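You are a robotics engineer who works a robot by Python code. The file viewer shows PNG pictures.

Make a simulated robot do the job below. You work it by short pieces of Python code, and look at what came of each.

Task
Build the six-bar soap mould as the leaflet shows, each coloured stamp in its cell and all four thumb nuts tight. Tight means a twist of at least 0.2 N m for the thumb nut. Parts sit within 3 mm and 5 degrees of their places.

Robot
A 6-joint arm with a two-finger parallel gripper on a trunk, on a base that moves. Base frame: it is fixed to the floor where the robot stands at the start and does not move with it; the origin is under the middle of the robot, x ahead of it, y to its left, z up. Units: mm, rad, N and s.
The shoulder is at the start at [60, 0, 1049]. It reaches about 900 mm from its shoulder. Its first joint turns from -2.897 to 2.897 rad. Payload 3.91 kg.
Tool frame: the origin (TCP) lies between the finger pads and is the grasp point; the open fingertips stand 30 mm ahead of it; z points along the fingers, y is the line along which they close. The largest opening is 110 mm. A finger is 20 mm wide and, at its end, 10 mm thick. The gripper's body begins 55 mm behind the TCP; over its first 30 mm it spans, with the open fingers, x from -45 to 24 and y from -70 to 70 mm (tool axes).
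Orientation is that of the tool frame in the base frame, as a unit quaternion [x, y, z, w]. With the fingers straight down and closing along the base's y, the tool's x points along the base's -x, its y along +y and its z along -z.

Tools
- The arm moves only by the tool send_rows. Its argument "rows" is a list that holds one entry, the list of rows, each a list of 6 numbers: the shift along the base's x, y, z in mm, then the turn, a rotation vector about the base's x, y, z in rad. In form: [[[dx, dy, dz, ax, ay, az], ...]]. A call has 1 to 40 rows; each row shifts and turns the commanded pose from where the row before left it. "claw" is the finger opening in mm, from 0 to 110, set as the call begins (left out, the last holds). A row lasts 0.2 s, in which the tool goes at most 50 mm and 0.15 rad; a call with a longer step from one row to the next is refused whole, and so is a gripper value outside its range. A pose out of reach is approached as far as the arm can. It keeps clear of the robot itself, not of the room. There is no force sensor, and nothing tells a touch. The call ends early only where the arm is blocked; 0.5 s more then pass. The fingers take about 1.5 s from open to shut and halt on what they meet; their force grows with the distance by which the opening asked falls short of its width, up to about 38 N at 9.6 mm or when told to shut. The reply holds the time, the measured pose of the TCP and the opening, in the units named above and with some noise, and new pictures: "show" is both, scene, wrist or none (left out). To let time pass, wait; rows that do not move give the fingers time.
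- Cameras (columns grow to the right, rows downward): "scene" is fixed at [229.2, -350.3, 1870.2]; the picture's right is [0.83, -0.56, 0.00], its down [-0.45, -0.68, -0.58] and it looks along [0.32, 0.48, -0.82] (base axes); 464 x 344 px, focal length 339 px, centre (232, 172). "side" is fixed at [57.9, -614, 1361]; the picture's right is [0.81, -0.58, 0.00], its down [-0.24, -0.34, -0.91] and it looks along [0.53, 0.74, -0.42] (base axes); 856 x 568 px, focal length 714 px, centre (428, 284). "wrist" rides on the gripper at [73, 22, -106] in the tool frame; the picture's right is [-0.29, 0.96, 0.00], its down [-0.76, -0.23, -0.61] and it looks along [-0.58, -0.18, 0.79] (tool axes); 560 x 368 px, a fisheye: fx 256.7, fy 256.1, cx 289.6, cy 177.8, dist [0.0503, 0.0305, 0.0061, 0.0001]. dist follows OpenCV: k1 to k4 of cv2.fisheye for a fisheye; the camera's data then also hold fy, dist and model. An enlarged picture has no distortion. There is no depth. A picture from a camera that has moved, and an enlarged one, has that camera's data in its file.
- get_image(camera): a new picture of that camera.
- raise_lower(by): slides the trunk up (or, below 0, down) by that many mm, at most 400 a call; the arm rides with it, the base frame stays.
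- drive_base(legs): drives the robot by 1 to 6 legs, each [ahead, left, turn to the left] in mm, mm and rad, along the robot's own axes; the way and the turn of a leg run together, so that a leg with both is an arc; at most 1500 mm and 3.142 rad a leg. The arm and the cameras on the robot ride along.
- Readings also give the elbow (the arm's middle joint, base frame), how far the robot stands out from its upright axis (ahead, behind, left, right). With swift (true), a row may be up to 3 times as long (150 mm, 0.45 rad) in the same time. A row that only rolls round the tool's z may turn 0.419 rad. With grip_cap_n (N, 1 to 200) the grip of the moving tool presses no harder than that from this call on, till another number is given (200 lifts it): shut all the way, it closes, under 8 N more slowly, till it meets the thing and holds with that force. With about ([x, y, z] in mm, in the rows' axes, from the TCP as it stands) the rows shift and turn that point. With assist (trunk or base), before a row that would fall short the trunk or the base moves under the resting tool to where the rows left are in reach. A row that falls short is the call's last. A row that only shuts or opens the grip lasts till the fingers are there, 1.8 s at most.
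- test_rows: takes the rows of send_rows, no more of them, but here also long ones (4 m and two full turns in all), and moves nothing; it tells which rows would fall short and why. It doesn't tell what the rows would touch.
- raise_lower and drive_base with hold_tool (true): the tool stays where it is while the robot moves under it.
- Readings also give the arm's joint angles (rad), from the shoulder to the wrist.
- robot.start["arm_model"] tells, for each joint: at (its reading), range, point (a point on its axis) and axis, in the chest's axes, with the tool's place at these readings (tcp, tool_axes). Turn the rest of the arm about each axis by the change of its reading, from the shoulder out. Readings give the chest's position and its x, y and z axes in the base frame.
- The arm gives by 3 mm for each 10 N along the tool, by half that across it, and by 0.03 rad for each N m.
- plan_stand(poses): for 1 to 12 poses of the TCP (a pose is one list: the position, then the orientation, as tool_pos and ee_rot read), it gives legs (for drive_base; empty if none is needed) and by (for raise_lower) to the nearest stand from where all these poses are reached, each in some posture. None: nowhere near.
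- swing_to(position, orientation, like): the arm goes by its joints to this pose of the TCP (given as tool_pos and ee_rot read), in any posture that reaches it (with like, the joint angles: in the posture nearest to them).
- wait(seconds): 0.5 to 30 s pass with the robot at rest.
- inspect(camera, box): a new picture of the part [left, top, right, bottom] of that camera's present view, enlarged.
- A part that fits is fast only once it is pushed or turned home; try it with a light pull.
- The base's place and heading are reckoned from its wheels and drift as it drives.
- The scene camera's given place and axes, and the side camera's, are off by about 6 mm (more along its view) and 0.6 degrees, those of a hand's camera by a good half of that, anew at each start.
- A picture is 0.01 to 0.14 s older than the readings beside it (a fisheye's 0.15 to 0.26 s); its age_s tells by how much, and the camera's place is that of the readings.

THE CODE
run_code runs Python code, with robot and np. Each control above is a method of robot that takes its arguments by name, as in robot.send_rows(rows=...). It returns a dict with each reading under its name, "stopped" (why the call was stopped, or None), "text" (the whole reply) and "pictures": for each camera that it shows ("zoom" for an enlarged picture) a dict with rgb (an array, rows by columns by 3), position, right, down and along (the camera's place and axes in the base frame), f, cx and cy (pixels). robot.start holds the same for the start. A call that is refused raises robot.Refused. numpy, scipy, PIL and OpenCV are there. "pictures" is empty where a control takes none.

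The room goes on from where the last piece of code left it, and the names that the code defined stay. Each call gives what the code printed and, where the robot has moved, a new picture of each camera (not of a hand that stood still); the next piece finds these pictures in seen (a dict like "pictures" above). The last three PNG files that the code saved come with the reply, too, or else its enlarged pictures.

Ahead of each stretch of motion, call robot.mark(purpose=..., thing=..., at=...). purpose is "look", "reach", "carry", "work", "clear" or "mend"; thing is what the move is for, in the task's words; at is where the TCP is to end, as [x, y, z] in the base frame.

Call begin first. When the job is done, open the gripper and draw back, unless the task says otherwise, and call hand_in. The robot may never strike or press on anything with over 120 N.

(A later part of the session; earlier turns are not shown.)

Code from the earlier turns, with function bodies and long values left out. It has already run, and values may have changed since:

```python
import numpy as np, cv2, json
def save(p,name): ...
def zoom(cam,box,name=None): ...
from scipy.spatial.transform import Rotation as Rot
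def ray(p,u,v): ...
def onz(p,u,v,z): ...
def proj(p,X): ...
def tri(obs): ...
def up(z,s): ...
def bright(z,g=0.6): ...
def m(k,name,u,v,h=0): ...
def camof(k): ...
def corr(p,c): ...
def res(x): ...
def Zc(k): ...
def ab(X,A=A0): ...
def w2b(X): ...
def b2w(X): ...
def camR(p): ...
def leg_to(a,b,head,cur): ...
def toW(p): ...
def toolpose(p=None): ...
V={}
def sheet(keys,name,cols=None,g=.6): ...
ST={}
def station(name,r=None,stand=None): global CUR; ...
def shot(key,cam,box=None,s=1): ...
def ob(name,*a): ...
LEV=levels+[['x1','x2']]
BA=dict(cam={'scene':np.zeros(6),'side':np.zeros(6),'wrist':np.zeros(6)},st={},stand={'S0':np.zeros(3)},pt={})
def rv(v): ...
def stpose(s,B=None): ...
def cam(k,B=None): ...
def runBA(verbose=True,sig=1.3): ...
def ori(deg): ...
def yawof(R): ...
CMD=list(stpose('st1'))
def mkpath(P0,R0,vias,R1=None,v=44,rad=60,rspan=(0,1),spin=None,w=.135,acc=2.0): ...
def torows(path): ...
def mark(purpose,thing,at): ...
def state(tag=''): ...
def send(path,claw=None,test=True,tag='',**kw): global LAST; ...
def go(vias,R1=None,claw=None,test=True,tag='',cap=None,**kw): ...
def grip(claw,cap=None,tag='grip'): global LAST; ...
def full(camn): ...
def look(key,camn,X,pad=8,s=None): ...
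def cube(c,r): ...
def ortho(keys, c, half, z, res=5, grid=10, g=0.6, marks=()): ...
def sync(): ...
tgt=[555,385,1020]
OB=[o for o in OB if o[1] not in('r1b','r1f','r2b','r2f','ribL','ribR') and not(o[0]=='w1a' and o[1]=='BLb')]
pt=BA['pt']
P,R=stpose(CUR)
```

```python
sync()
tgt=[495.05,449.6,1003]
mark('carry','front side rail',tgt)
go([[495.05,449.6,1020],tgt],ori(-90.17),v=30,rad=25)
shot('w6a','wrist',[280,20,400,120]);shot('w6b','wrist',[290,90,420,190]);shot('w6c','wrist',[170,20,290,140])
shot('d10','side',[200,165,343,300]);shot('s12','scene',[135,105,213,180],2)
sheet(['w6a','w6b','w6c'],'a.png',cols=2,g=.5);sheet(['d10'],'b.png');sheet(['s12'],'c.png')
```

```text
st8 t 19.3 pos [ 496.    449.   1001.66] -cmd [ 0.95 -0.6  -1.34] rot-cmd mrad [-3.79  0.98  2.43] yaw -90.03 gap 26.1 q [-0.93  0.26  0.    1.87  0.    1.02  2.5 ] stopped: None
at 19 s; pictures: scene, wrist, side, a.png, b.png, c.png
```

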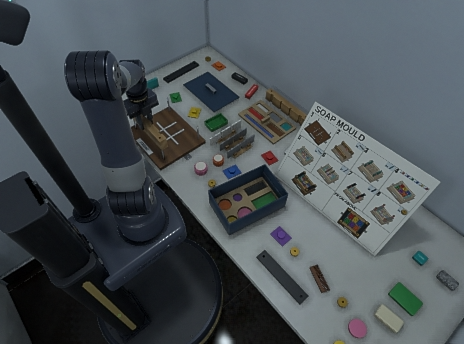

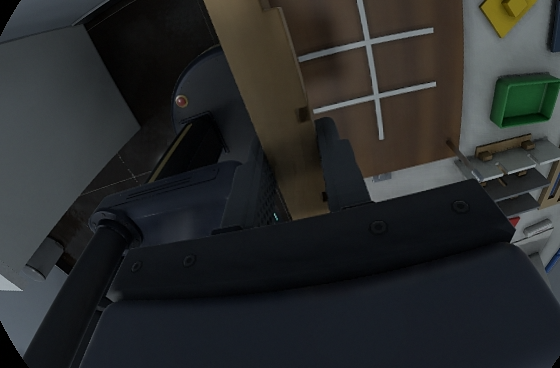

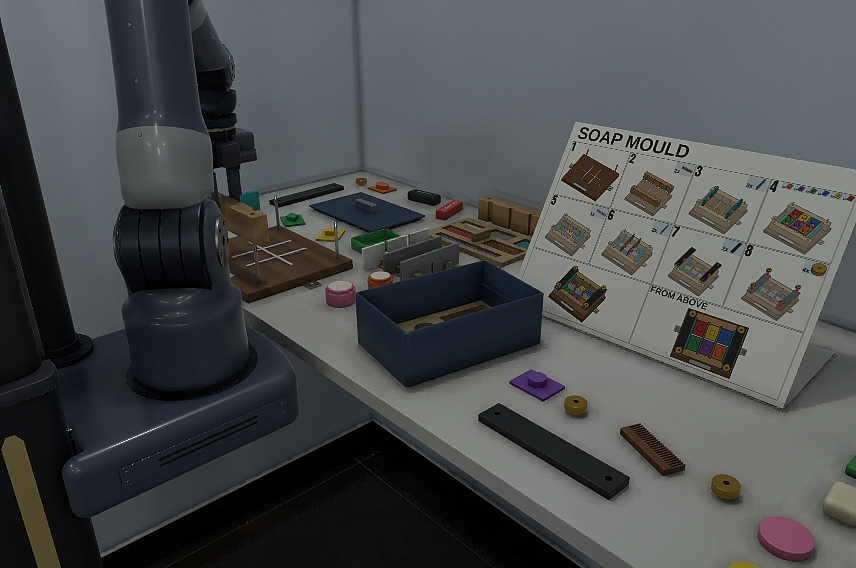

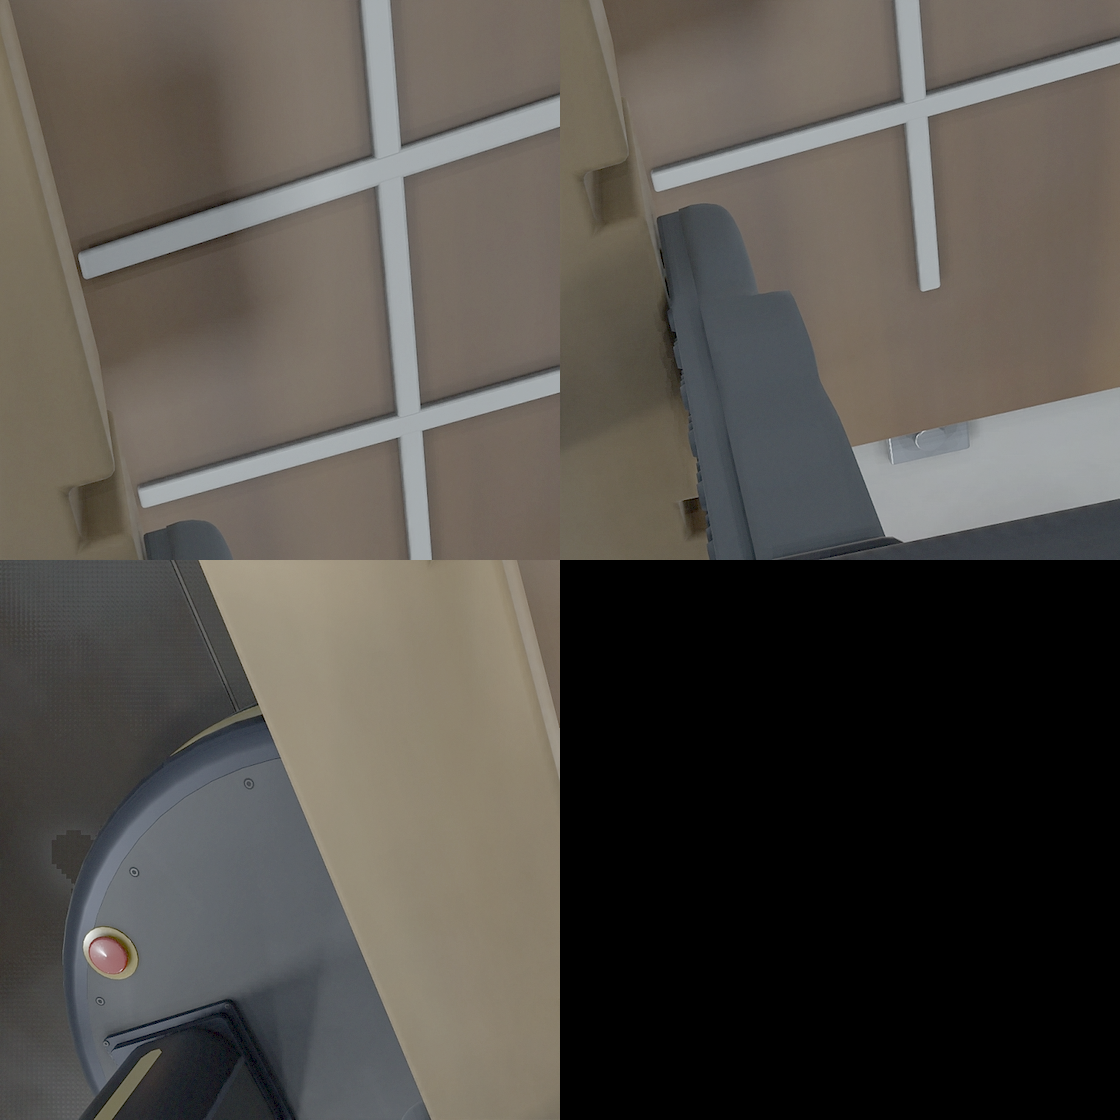

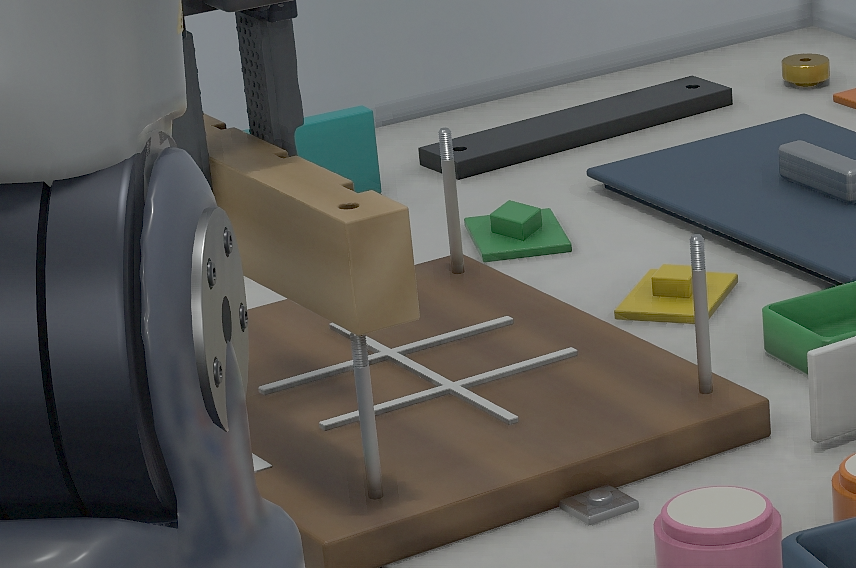

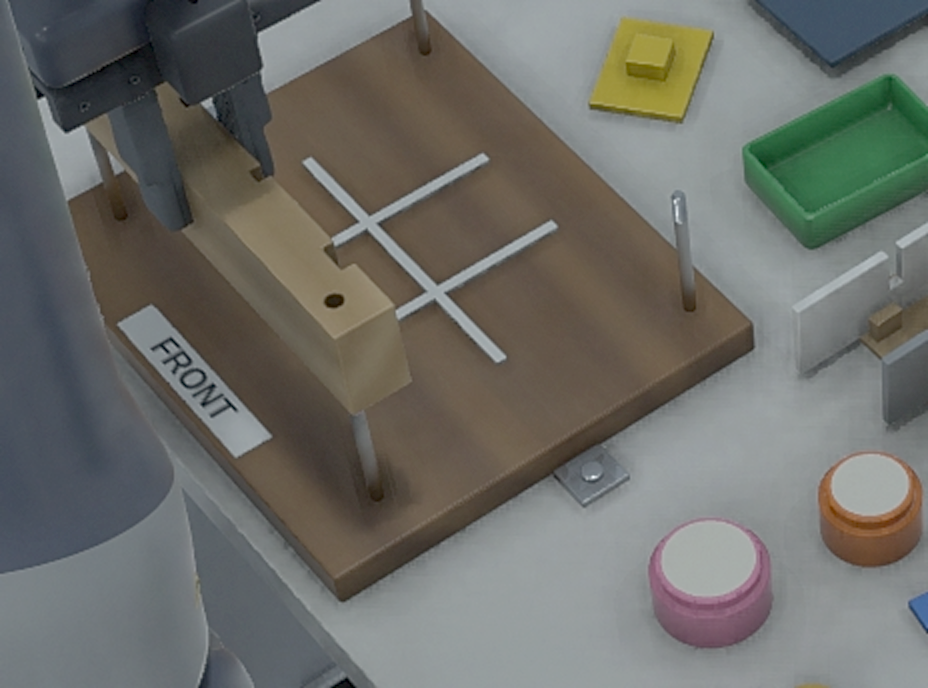

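```python
ob('x1',('w6a',388,168));ob('x2',('w6a',410,421),('w6b',356,108))
ob('t:h2',('d10',348,206),('s12',334,300));ob('t:c4',('d10',347,222),('s12',336,337));ob('t:c3',('d10',408,208),('s12',392,303));ob('t:b4r',('d10',356,335),('s12',357,413));ob('t:b3r',('d10',418,319),('s12',411,381))
runBA(False);pt=BA['pt']
from scipy.ndimage import map_coordinates,gaussian_filter1d
def efit(keys,model,x0,sig,search=(10,5,3),camf=None,step=10,thr=2.0,draw=None,verbose=True):
    """model(x,key)->(N,2,3) segments; camf(x,key)->camera"""
    x0=np.array(x0,float);sig=np.array(sig,float);x=x0.copy();camf=camf or (lambda x,k:CC[k]);CC={k:cam(k) for k in keys}
    IM={k:cv2.GaussianBlur(bright(V[k],.6)['rgb'].astype(np.float32),(0,0),.8) for k in keys}
    for sr in search:
        M={}
        for k in keys:
            S=np.array(model(x,k),float)
            if not len(S):continue
            q=camf(x,k);h,w=IM[k].shape[:2];I=[];Tt=[];Mm=[];N=[]
            for i,(a,b) in enumerate(S):
                ua,ub=proj(q,[a,b]);L=np.linalg.norm(ub-ua)
                if not L<6000:continue
                n_=max(1,int(L/step));t=(np.arange(n_)+.5)/n_
                X=a+(b-a)*t[:,None];u=proj(q,X);d=proj(q,X+(b-a)*1e-3)-u;d/=np.linalg.norm(d,axis=1)[:,None]+1e-12;nn=np.stack([-d[:,1],d[:,0]],1)
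                ok=(u[:,0]>sr+3)&(u[:,0]<w-sr-4)&(u[:,1]>sr+3)&(u[:,1]<h-sr-4)&((X-q['position'])@q['along']>10)
                for j in np.where(ok)[0]:
                    s=np.arange(-sr-1,sr+1.01,.5);G=u[j]+s[:,None,None]*nn[j]+np.array([-2,0,2])[None,:,None]*d[j]
                    pr=np.stack([map_coordinates(IM[k][...,c],[G[...,1],G[...,0]],order=1).mean(1) for c in range(3)],1)
                    g=np.gradient(pr,.5,axis=0);ch=g-g.mean(1,keepdims=True);g=np.sqrt((g**2).mean(1)+6*(ch**2).mean(1))
                    m_=2+np.argmax(g[2:-2])
                    if g[m_]<thr or g[m_]<g[m_-1] or g[m_]<g[m_+1]:continue
                    o=s[m_]+.25*(g[m_-1]-g[m_+1])/(g[m_-1]-2*g[m_]+g[m_+1]-1e-9)
                    I.append(i);Tt.append(t[j]);Mm.append(u[j]+o*nn[j]);N.append(nn[j])
            if I:M[k]=(np.array(I),np.array(Tt),np.array(Mm),np.array(N))
        def res(x):
            r=[]
            for k,(I,Tt,Mm,N) in M.items():
                S=np.array(model(x,k),float);X=S[I,0]+(S[I,1]-S[I,0])*Tt[:,None];r.append(((proj(camf(x,k),X)-Mm)*N).sum(1)/1.5)
            return np.concatenate(r+[(x-x0)/sig])
        n=len(x)
        for it in range(6):
            f=res(x);J=np.stack([(res(x+1e-3*np.eye(n)[i])-f)/1e-3 for i in range(n)],1)
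            w_=np.r_[1/np.sqrt(1+(f[:-n]/max(.7,sr/6))**2),np.ones(n)]
            x=x-np.linalg.lstsq(J*w_[:,None],f*w_,rcond=None)[0]
    f=res(x)[:-n]*1.5;sd=np.sqrt(np.diag(np.linalg.inv((J*w_[:,None]).T@(J*w_[:,None]))))
    if verbose:print('fit',x,'sd',sd,'n',len(f),'inl %.2f'%np.mean(abs(f)<1.5))
    if draw:
        ims=[]
        for k in keys:
            im=over(k,model(x,k),camf(x,k))
            if k in M:
                for u in M[k][2]:cv2.circle(im,(int(round(u[0])),int(round(u[1]))),1,(0,255,0),-1)
            ims.append(im)
        sheet(ims,draw,cols=min(2,len(ims)))
    return x
def over(k,S,q=None,im=None,col=(255,0,0)):
    q=q or cam(k);im=bright(V[k],.55)['rgb'].copy() if im is None else im
    for a,b in S:
        X=np.linspace(a,b,8)
        if ((X-q['position'])@q['along']).min()<5:continue
        u=proj(q,X)
        if abs(u).max()<20000:cv2.polylines(im,[np.round(u*16).astype(np.int32)],False,col,1,cv2.LINE_AA,4)
    return im
def place(S,c,yaw=0,R=None):
    R=R or Rot.from_euler('z',yaw,degrees=True);S=np.array(S,float);return R.apply(S.reshape(-1,3)).reshape(S.shape)+c
def circ(c,r,n=16,a0=0,a1=360):
    t=np.radians(np.linspace(a0,a1,n+1));P=np.array(c)+np.stack([r*np.cos(t),r*np.sin(t),0*t],1);return [(P[i],P[i+1]) for i in range(n)]
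def ribs(x):  # a,b,yaw,half pitch,half width,z top
    a,b,yw,hp,hw,z=x[:6];S=[]
    for s in(-1,1):
        for e in(-1,1):
            for l0,l1 in((-58,-5),(5,58)):S.append([(l0,s*hp+e*hw,0),(l1,s*hp+e*hw,0)])
        for l0,l1 in((-70,-30),(-20,20),(30,70)):S.append([(s*hw,l0,0),(s*hw,l1,0)])
    return place(S,[a,b,z],yw)
x=efit(['w6a','w6b'],lambda x,k:ribs(x),[569.6,448.2,-.17,25.2,2.5,881.1],[2,2,1,1,1,.01],draw='a.png')
P,R=stpose(CUR);print(P,yawof(R),R.apply([0,0,1])*1000)
print('h2',pt['t:h2'],P+R.apply(pt['t:h2']),'stud',pt['FRtop'],pt['FLtop'],pt['x1'],pt['x2'])
print('h2 direct',tri([(cam('d10'),348,206),(cam('s12'),334,300)]),tri([(cam('d9'),265,329),(cam('s11'),350,477)]))
# rail edges in the tool frame
def railtool(x,k):
    P,R=stpose(V[k]['st']);y0,yw,z=x[:3]
    S=[[(-10,-13,0),(75,-13,0)],[(31,12.6,0),(70,12.6,0)],[(31,12.6,43.7),(70,12.6,43.7)]]
    return place(place(S,[0,y0,z],yw),P,R=R)
x=efit(['w6a','w6c'],railtool,[0,0,6],[1,1,.3],draw='b.png')
```

```text
fit [569.51 449.13  -0.39  25.38   2.43 881.1 ] sd [0.03 0.02 0.03 0.02 0.02 0.01] n 377 inl 0.96
[ 496.89  449.04 1002.21] -90.31486813755618 [   1.31   -5.03 -999.99]
h2 [-98.48  -3.38   5.91] [492.98 350.56 996.8 ] stud [491.85 351.72 947.46] [492.18 546.78 947.36] [570.03 473.97 880.39] [569.55 423.75 880.65]
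h2 direct (array([493.05, 350.71, 996.53]), [0.03, 0.03]) (array([491.46, 351.25, 947.96]), [0.11, 0.11])
fit [0.52 0.54 3.92] sd [0.09 0.09 0.17] n 154 inl 0.68
at 19 s; pictures: a.png, b.png
```

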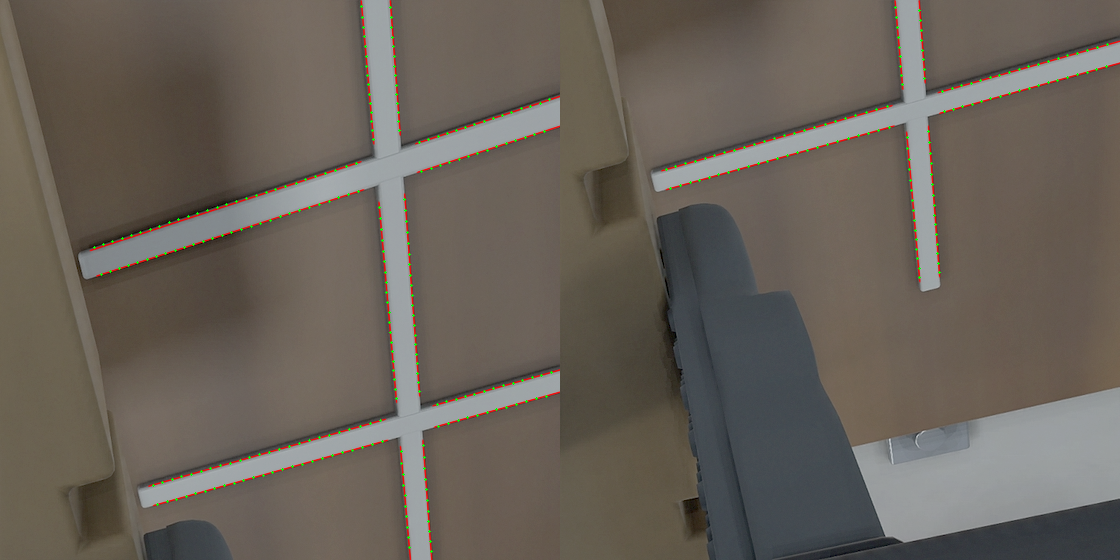

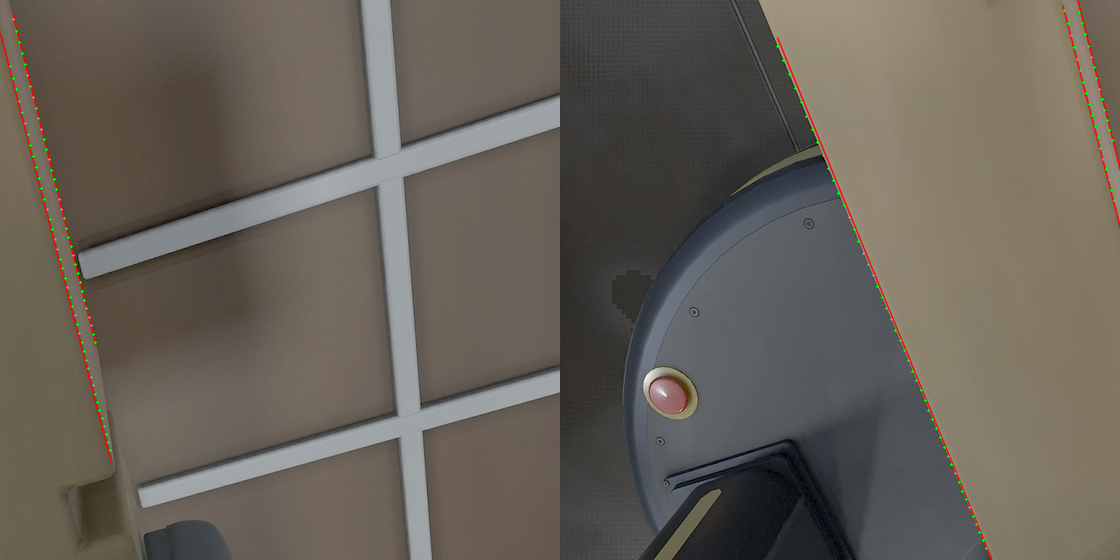

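```python
def railtool(x,k):
    P,R=stpose(V[k]['st']);y0,yw,pit,hw=x
    S=[[(-10,-hw,.3),(75,-hw,.3)],[(31,hw,43.7),(70,hw,43.7)]]
    return place(place(S,[0,y0,5.8],R=Rot.from_euler('zy',[yw,pit],degrees=True)),P,R=R)
x=efit(['w6a','w6c'],railtool,[0,0,0,13.2],[1,1,.5,.5],draw='b.png')
P,R=stpose(CUR)
for yy,yw in ((0,0),(x[0],x[1])):
    print([P+R.apply(place([[s*97.5-1,-3.1,50]],[0,yy,0],yw)[0]) for s in(1,-1)])
x7=efit(['w5a'],lambda x,k:ribs(x),[569.6,448.2,-.17,25.38,2.43,881.1],[2,2,1,.01,1,.01])
x1=efit(['w1g'],lambda x,k:ribs(x),[569.6,448.2,-.17,25.38,2.43,881.1],[2,2,1,1,1,.01])
x1=efit(['zB'],lambda x,k:ribs(x),[569.6,448.2,-.17,25.38,2.43,880.3],[2,2,1,1,1,.01],search=(5,3))
x1=efit(['zA'],lambda x,k:ribs(x),[569.6,448.2,-.17,25.38,3,880.3],[2,2,1,1,1,.01],search=(4,3))
```

```text
fit [ 0.07  0.28 -0.14 13.19] sd [0.07 0.12 0.4  0.05] n 95 inl 1.00
[array([494.39, 545.3 , 951.72]), array([493.32, 350.31, 952.7 ])]
[array([494.93, 545.31, 951.72]), array([492.91, 350.33, 952.7 ])]
fit [569.78 449.19  -0.17  25.38   2.52 881.1 ] sd [0.04 0.04 0.06 0.01 0.02 0.01] n 153 inl 1.00
fit [569.4  448.47  -0.09  25.42   2.43 881.1 ] sd [0.06 0.04 0.06 0.04 0.03 0.01] n 205 inl 1.00
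fit [569.54 449.52  -0.2   25.4    2.62 880.3 ] sd [0.12 0.09 0.11 0.09 0.07 0.01] n 128 inl 1.00
fit [570.62 451.13  -0.18  25.44   2.51 880.3 ] sd [0.17 0.15 0.17 0.15 0.11 0.01] n 126 inl 0.97
at 19 s; pictures: b.png
```

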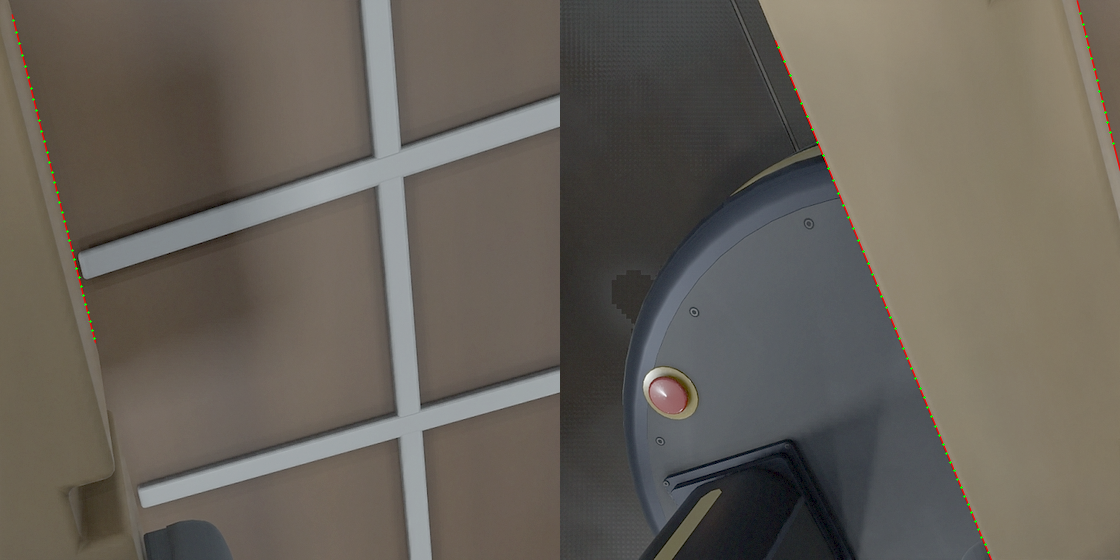

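```python
def rz(d): return Rot.from_euler('z',d,degrees=True)
def rel(steps,claw=None,tag='',cap=None,test=True):
    path=[tuple(CMD)]
    for s in steps:
        s=list(s)+[0]*(4-len(s));path.append((path[-1][0]+np.array(s[:3],float),rz(s[3])*path[-1][1]))
    send(path,claw,test,tag,**({} if cap is None else {'grip_cap_n':cap}))
mark('carry','front side rail',[495.1,450.2,929])
rel([[-1.7,1.2,-1,.15],[0,0,-2],[0,0,-3],[0,0,-2.5],[0,0,-1.5]])
look('d11','side',cube([492,351,965],35));look('s13','scene',cube([492,400,965],[35,90,35]));sheet(['d11'],'a.png')
print(tuple(ST[CUR][k] for k in('Pc','P2')),tuple(ST['st8'][k] for k in('Pc','P2')))
```

```text
st9 t 21.0 pos [494.65 450.78 990.71] -cmd [ 1.3  -0.02 -2.29] rot-cmd mrad [-5.81 -1.68  1.08] yaw -89.96 gap 26.1 q [-0.94  0.28  0.    1.88 -0.    0.98  2.51] stopped: None
(array([494.72, 451.78, 991.01]), array([494.76, 452.49, 990.4 ])) (array([ 496.6 ,  450.28, 1002.52]), array([ 496.79,  450.94, 1000.8 ]))
at 21 s; pictures: scene, wrist, side, a.png
```

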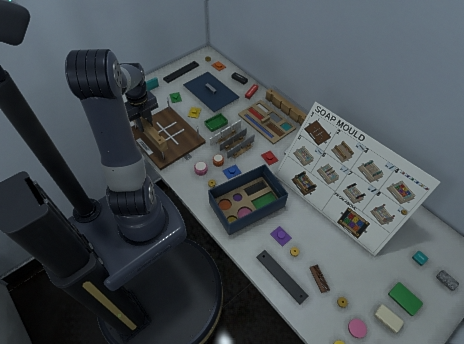

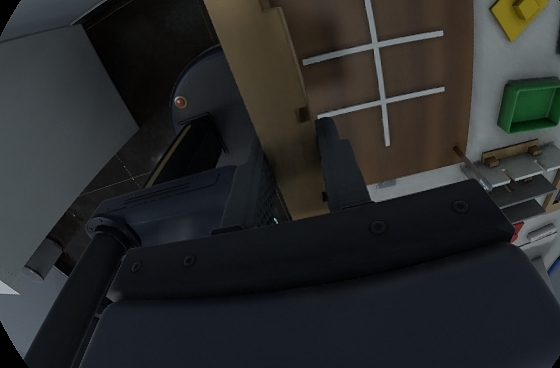

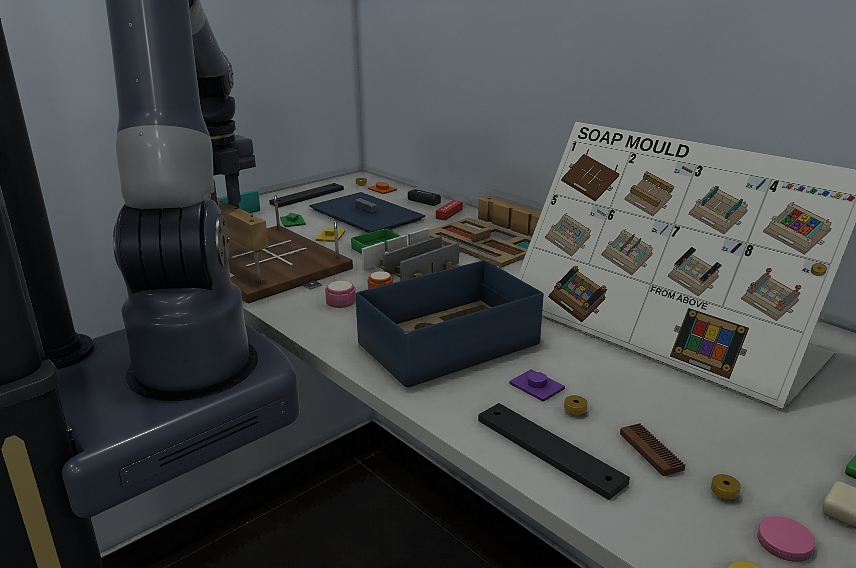

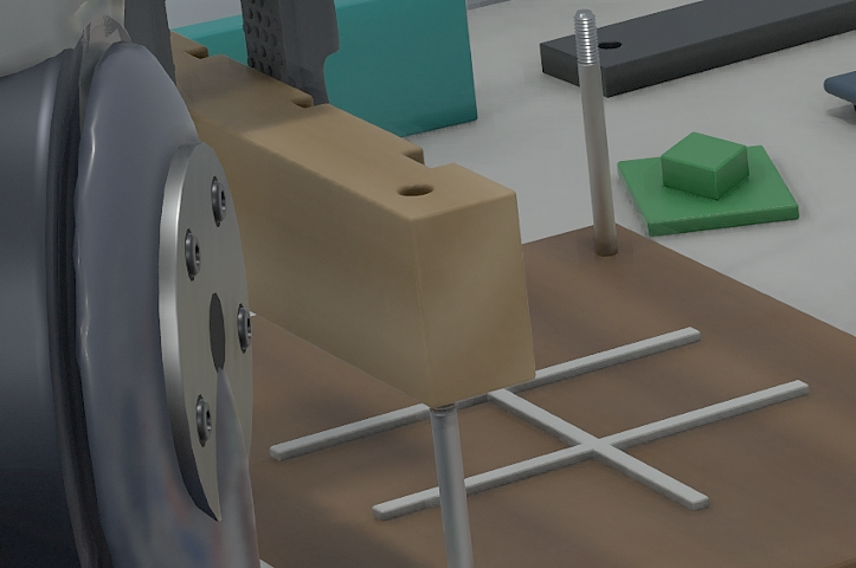

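```python
go([CMD[0]+[0,0,-62.5]],Rot.from_rotvec([.004,0,0])*CMD[1],v=14)
look('d12','side',cube([492,351,905],35));sheet(['d12'],'a.png')
```

```text
st10 t 22.8 pos [493.35 450.13 929.6 ] -cmd [ 0.   -0.67 -0.9 ] rot-cmd mrad [ 4.   -8.22 -1.67] yaw -90.11 gap 26.1 q [-0.94  0.41  0.    1.96  0.    0.77  2.51] stopped: None
at 23 s; pictures: scene, wrist, side, a.png
```

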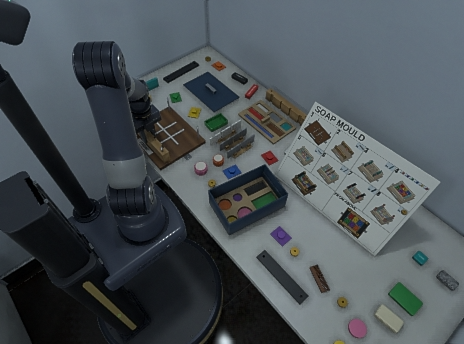

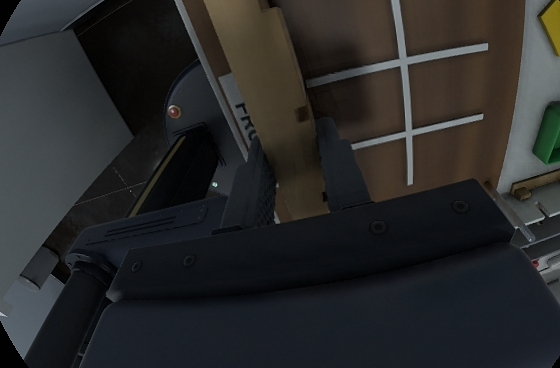

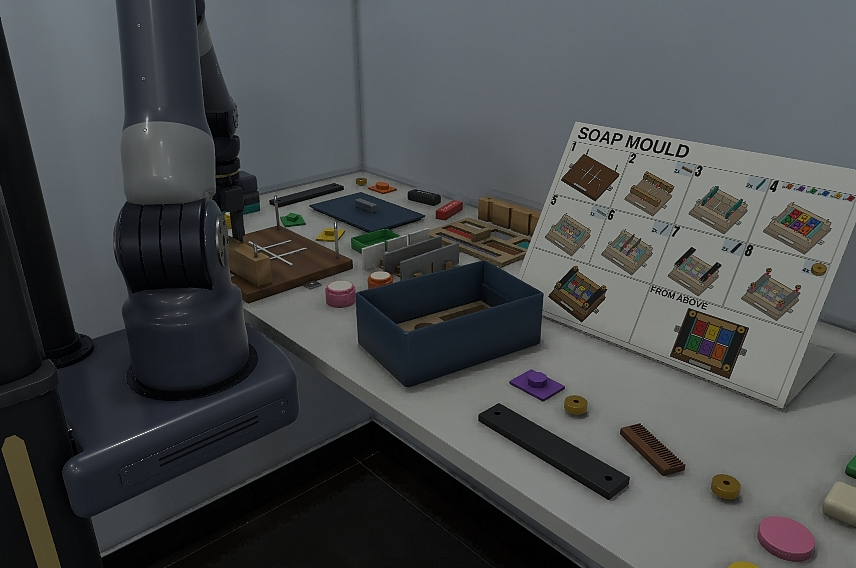

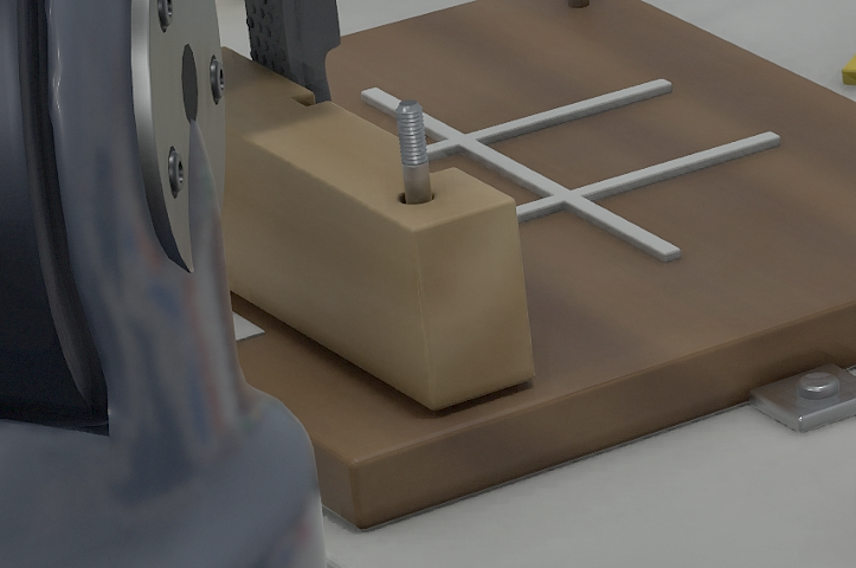

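```python
pt=BA['pt'];print(pt['rBh1'],pt['tcorner'],pt['tray'],onz(cam('s8'),724,556,pt['rBh1'][2]))
Tz=861.3
print([onz(cam(k),u,v,Tz) for k,u,v in[('s8',0,32),('s8',268,232),('d4',140,195),('d4',347,262)]])
mark('clear','front side rail',CMD[0]+[0,0,80])
rel([[0,0,-1.5]]);grip(42)
def tilt(deg,axis): return Rot.from_rotvec(np.radians(deg)*np.array(axis,float))
RB=tilt(-15,[0,1,0])*ori(-90);print(RB.apply([0,0,1]))
gB=np.array([pt['rBh1'][0]-3-12,pt['rBh1'][1]-97.7,Tz+51])
pre=gB-RB.apply([0,0,65]);print(pre)
go([CMD[0]+[0,0,95]],CMD[1],v=40,tag='up') if False else None
mark('reach','back side rail',pre)
go([CMD[0]+[0,0,110],pre+[-90,20,60],pre],RB,claw=42,rad=70,rspan=(.15,.9))
```

```text
[1026.85  344.25  905.35] [1056.84  812.57  860.95] [984.48 360.43 870.43] [1026.53  149.66  905.35]
[array([1057.8 ,  543.93,  861.3 ]), array([1058.41,  395.16,  861.3 ]), array([1057.05,  513.38,  861.3 ]), array([1057.85,  404.93,  861.3 ])]
 st11 t 23.2 pos [494.18 450.29 929.58] -cmd [ 0.83 -0.51  0.58] rot-cmd mrad [ 9.55 -5.64 -3.01] yaw -90.19 gap 26.1 q [-0.93  0.41  0.    1.96  0.01  0.76  2.5 ] stopped: None
grip st12 t 23.8 pos [492.66 449.45 925.  ] -cmd [-0.69 -1.35 -4.  ] rot-cmd mrad [ 3.03 -2.26 -1.6 ] yaw -90.11 gap 42.3 q [-0.94  0.41  0.    1.96  0.01  0.76  2.5 ] stopped: None
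[ 0.26  0.   -0.97]
[995.03 246.55 975.09]
 st13 t 28.4 pos [992.98 245.73 971.83] -cmd [-2.05 -0.82 -3.25] rot-cmd mrad [-3.46 -2.7  -1.6 ] yaw -90.09 gap 42.3 q [-0.1   1.12  0.    0.55 -0.03  1.21  1.68] stopped: None
at 28 s; pictures: scene, wrist, side
```

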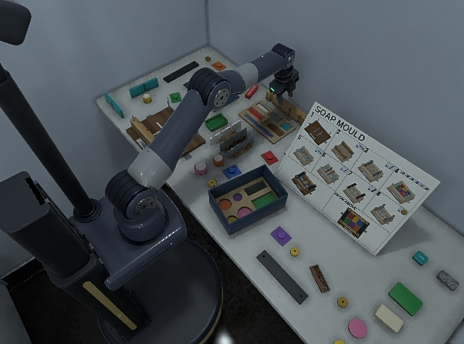

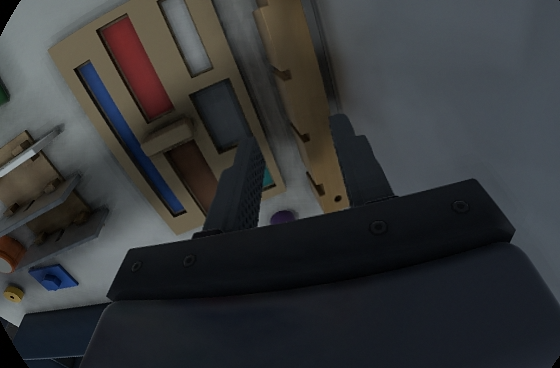

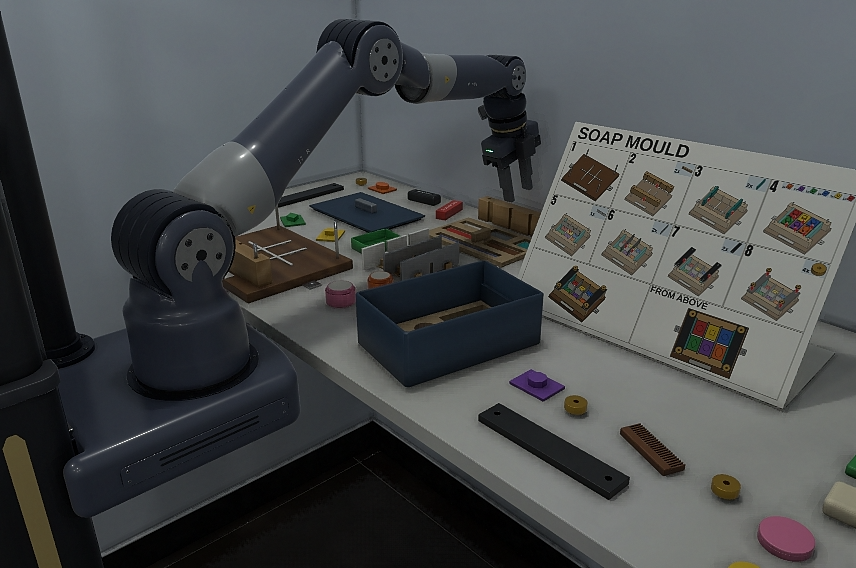

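```python
shot('w7a','wrist',[235,0,355,110]);shot('w7b','wrist',[255,100,375,220]);shot('w7c','wrist',[40,0,240,160]);shot('d13','side',[440,130,583,260])
sheet(['w7a','w7b'],'a.png',g=.5);sheet(['d13'],'c.png')
sheet([ortho(['w7a','w7b'],[1020,250],[50,120],905.5,res=4,g=.5),ortho(['w7a','w7b'],[1020,250],[50,120],Tz,res=4,g=.5)],'b.png',cols=1)
```

```text
at 28 s; pictures: a.png, c.png, b.png
```

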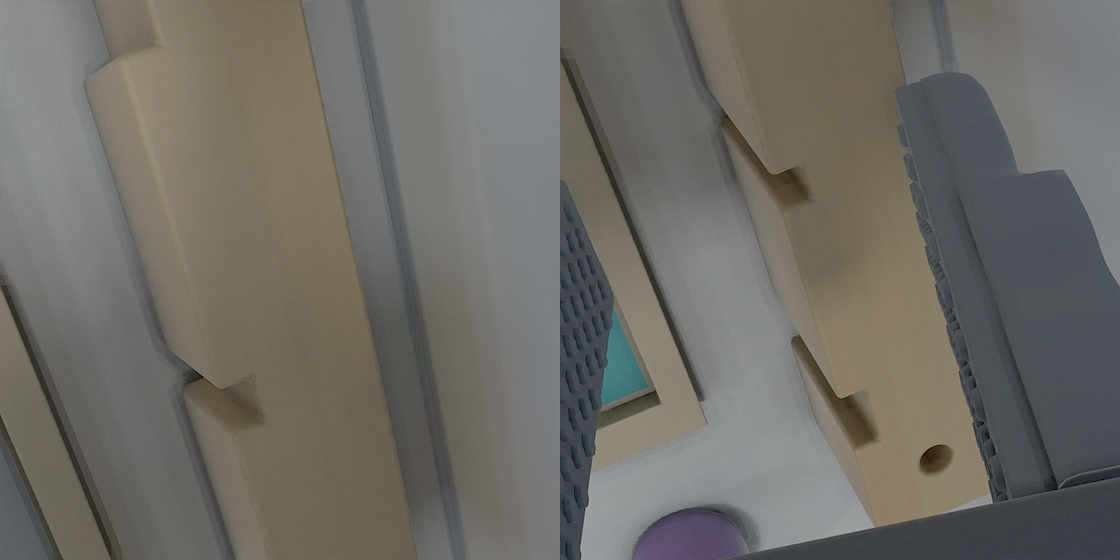

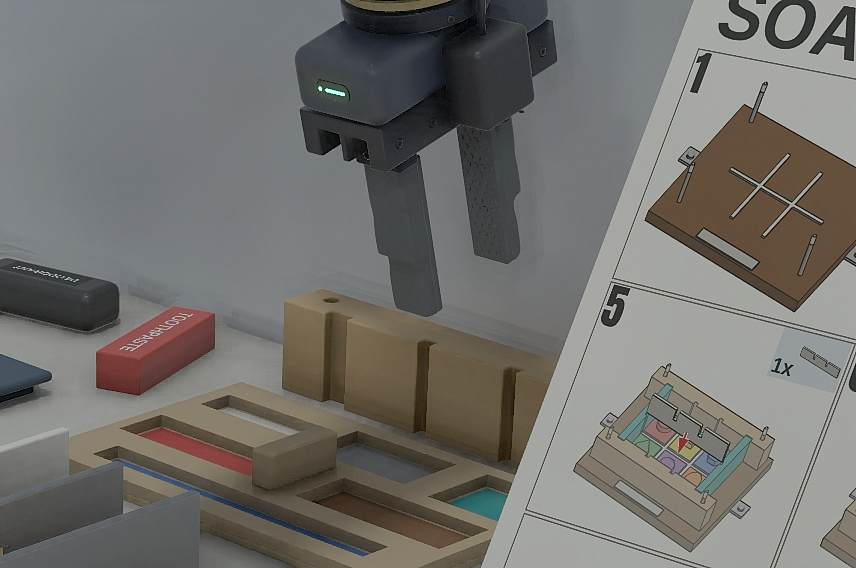

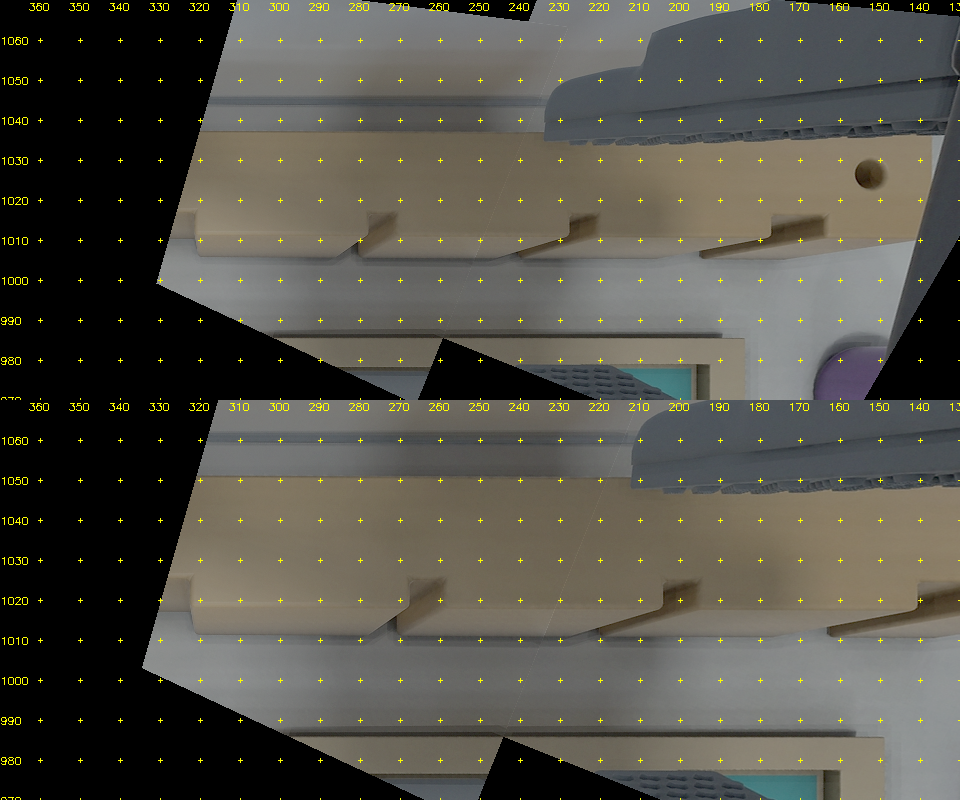

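```python
def here(): return stpose(CUR)
def off(): return CMD[0]-here()[0]     # command minus estimate at the present pose
g=np.array([1013.9,248.3,913.3]);o=off();print(o)
mark('reach','back side rail',g)
go([g+o-RB.apply([0,0,38]),g+o],RB,claw=46,v=18,rad=15)
shot('w8a','wrist',[215,0,365,130]);shot('w8b','wrist',[235,80,385,220]);shot('d14','side',[440,130,583,260]);sheet(['w8a','w8b'],'a.png',g=.5);sheet(['d14'],'c.png')
```

```text
[2.05 0.82 3.25]
 st14 t 30.0 pos [1015.76  247.54  914.29] -cmd [-0.19 -1.58 -2.27] rot-cmd mrad [-3.6  -0.74 -1.05] yaw -90.06 gap 46.3 q [-0.1   1.27  0.    0.43 -0.03  1.18  1.68] stopped: None
at 30 s; pictures: scene, wrist, side, a.png, c.png
```

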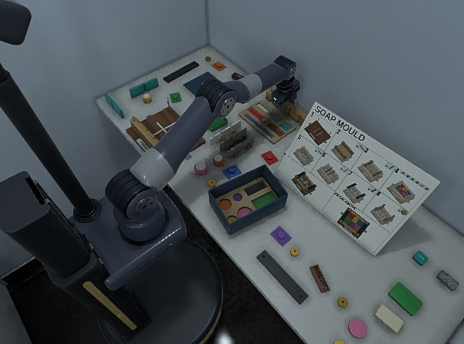

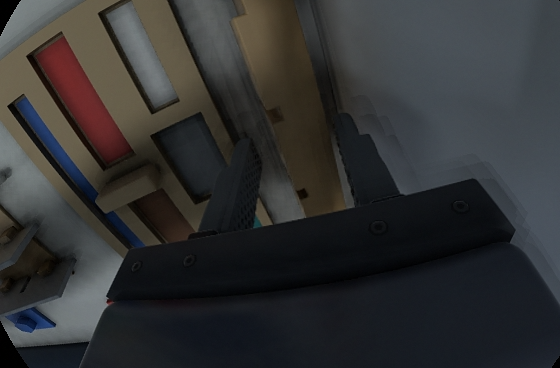

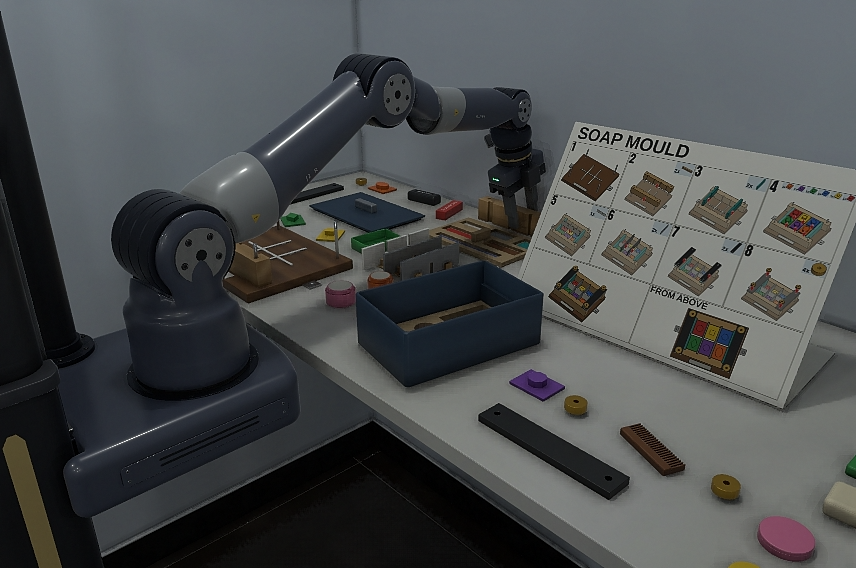

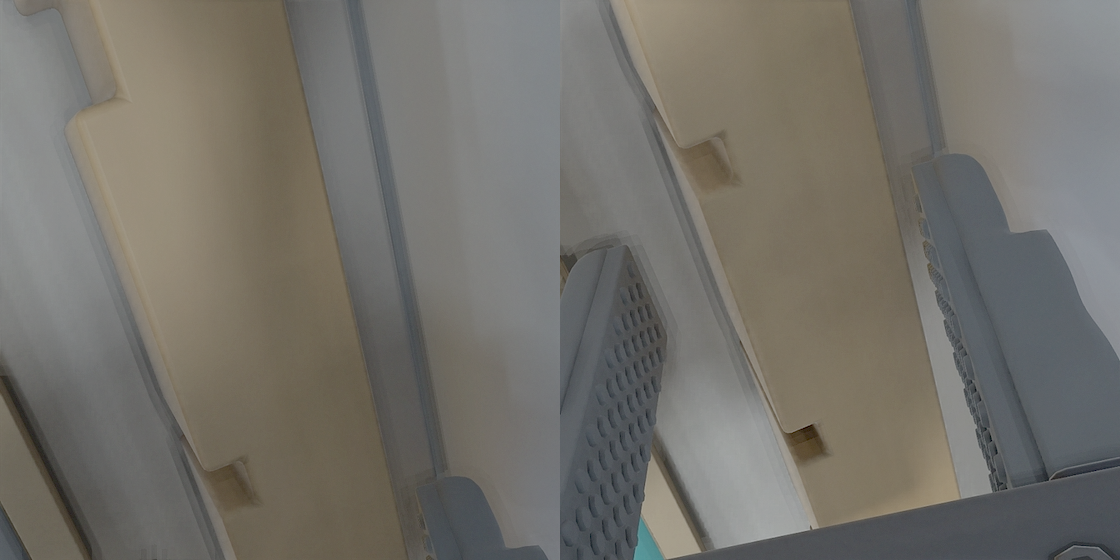

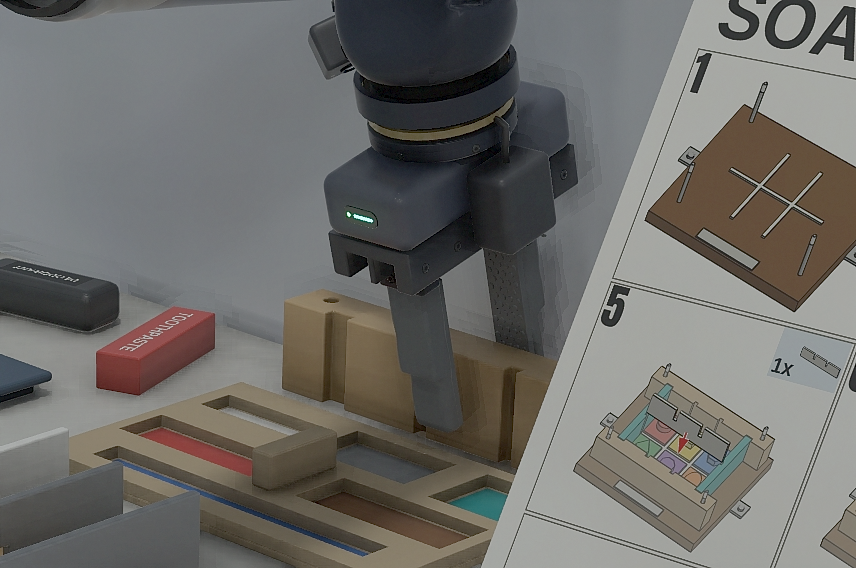

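```python
grip(0)
shot('w8a','wrist',[215,0,365,130]);shot('w8b','wrist',[235,80,385,220]);shot('d14','side',[440,130,583,260]);sheet(['w8a','w8b'],'a.png',g=.5);sheet(['d14'],'c.png')
```

```text
grip st15 t 30.8 pos [1015.34  246.67  914.57] -cmd [-0.61 -2.45 -1.98] rot-cmd mrad [ 0.45 -5.86 -2.19] yaw -90.13 gap 26.1 q [-0.1   1.26  0.    0.44 -0.03  1.17  1.68] stopped: None
at 31 s; pictures: scene, wrist, side, a.png, c.png
```

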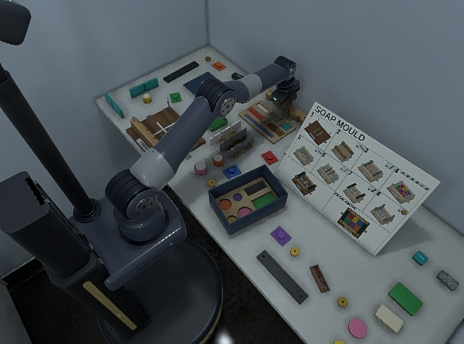

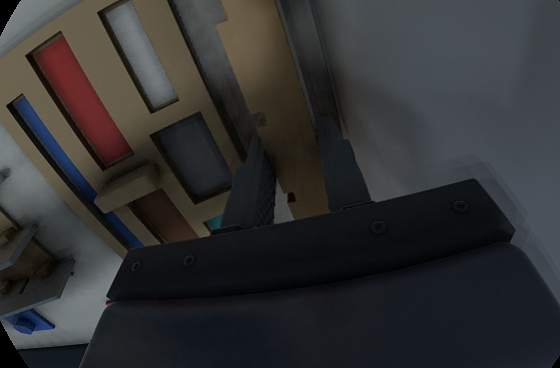

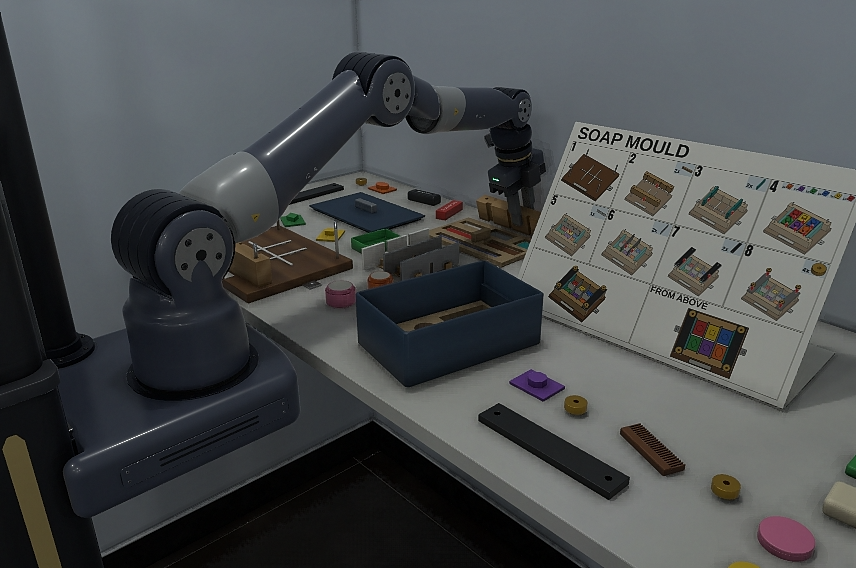

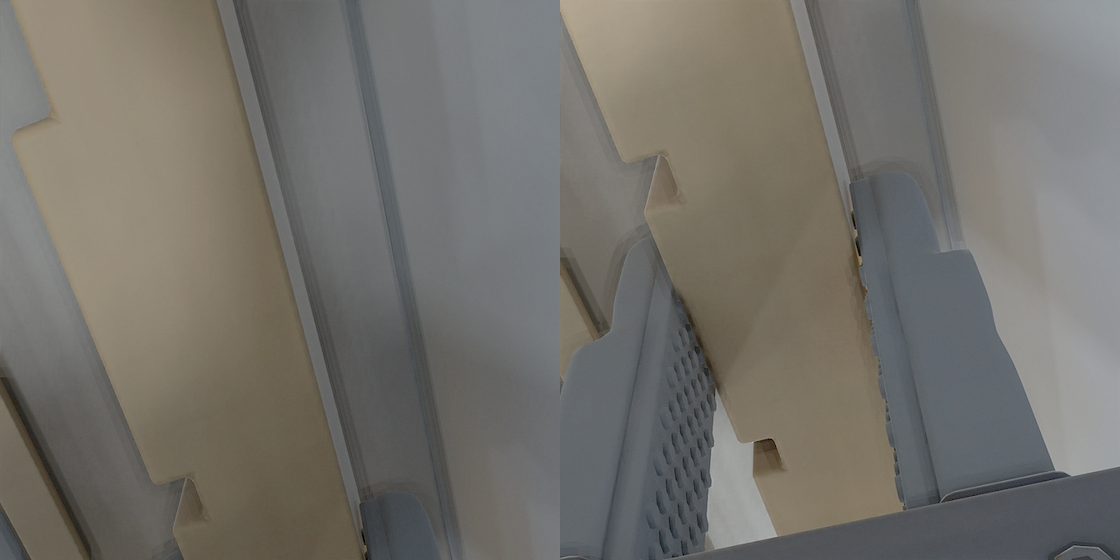

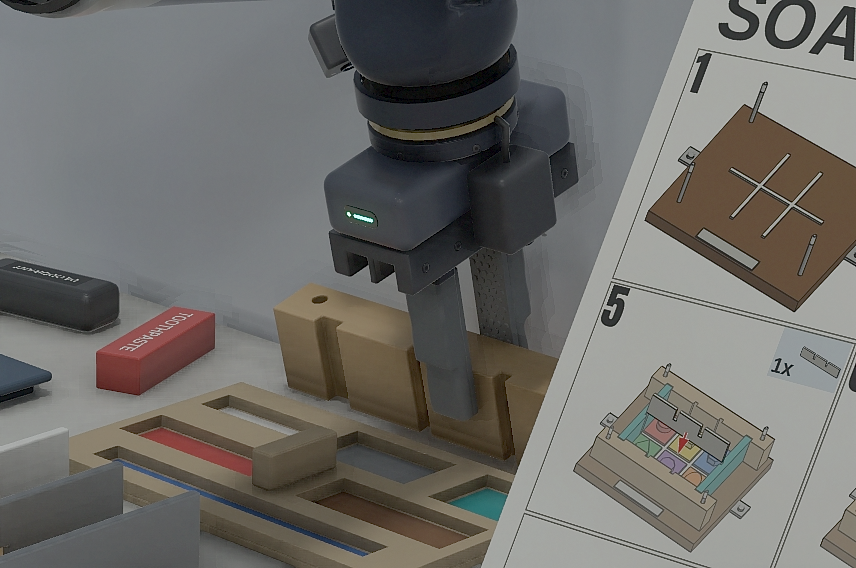

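```python
tgt=np.array([644.2,448.3,1008])+[0,0.5,2.5]
mark('carry','back side rail',tgt)
go([CMD[0]-RB.apply([0,0,115]),[680,430,1045],tgt],ori(-90.17),rad=70,rspan=(.15,.8))
shot('w9a','wrist',[200,0,340,130]);shot('w9b','wrist',[235,80,385,220]);shot('w9c','wrist',[110,40,250,180])
shot('d15','side',[245,150,388,290]);shot('s14','scene',[155,90,233,165],2)
sheet(['w9a','w9b','w9c'],'a.png',cols=2,g=.5);sheet(['d15'],'b.png');sheet(['s14'],'c.png')
```

```text
st16 t 34.6 pos [ 644.52  445.82 1007.15] -cmd [ 0.32 -2.98 -3.35] rot-cmd mrad [-1.69 -3.42 -0.38] yaw -90.19 gap 26.0 q [-0.65  0.49  0.    1.52  0.    1.13  2.22] stopped: None
at 35 s; pictures: scene, wrist, side, a.png, b.png, c.png
```

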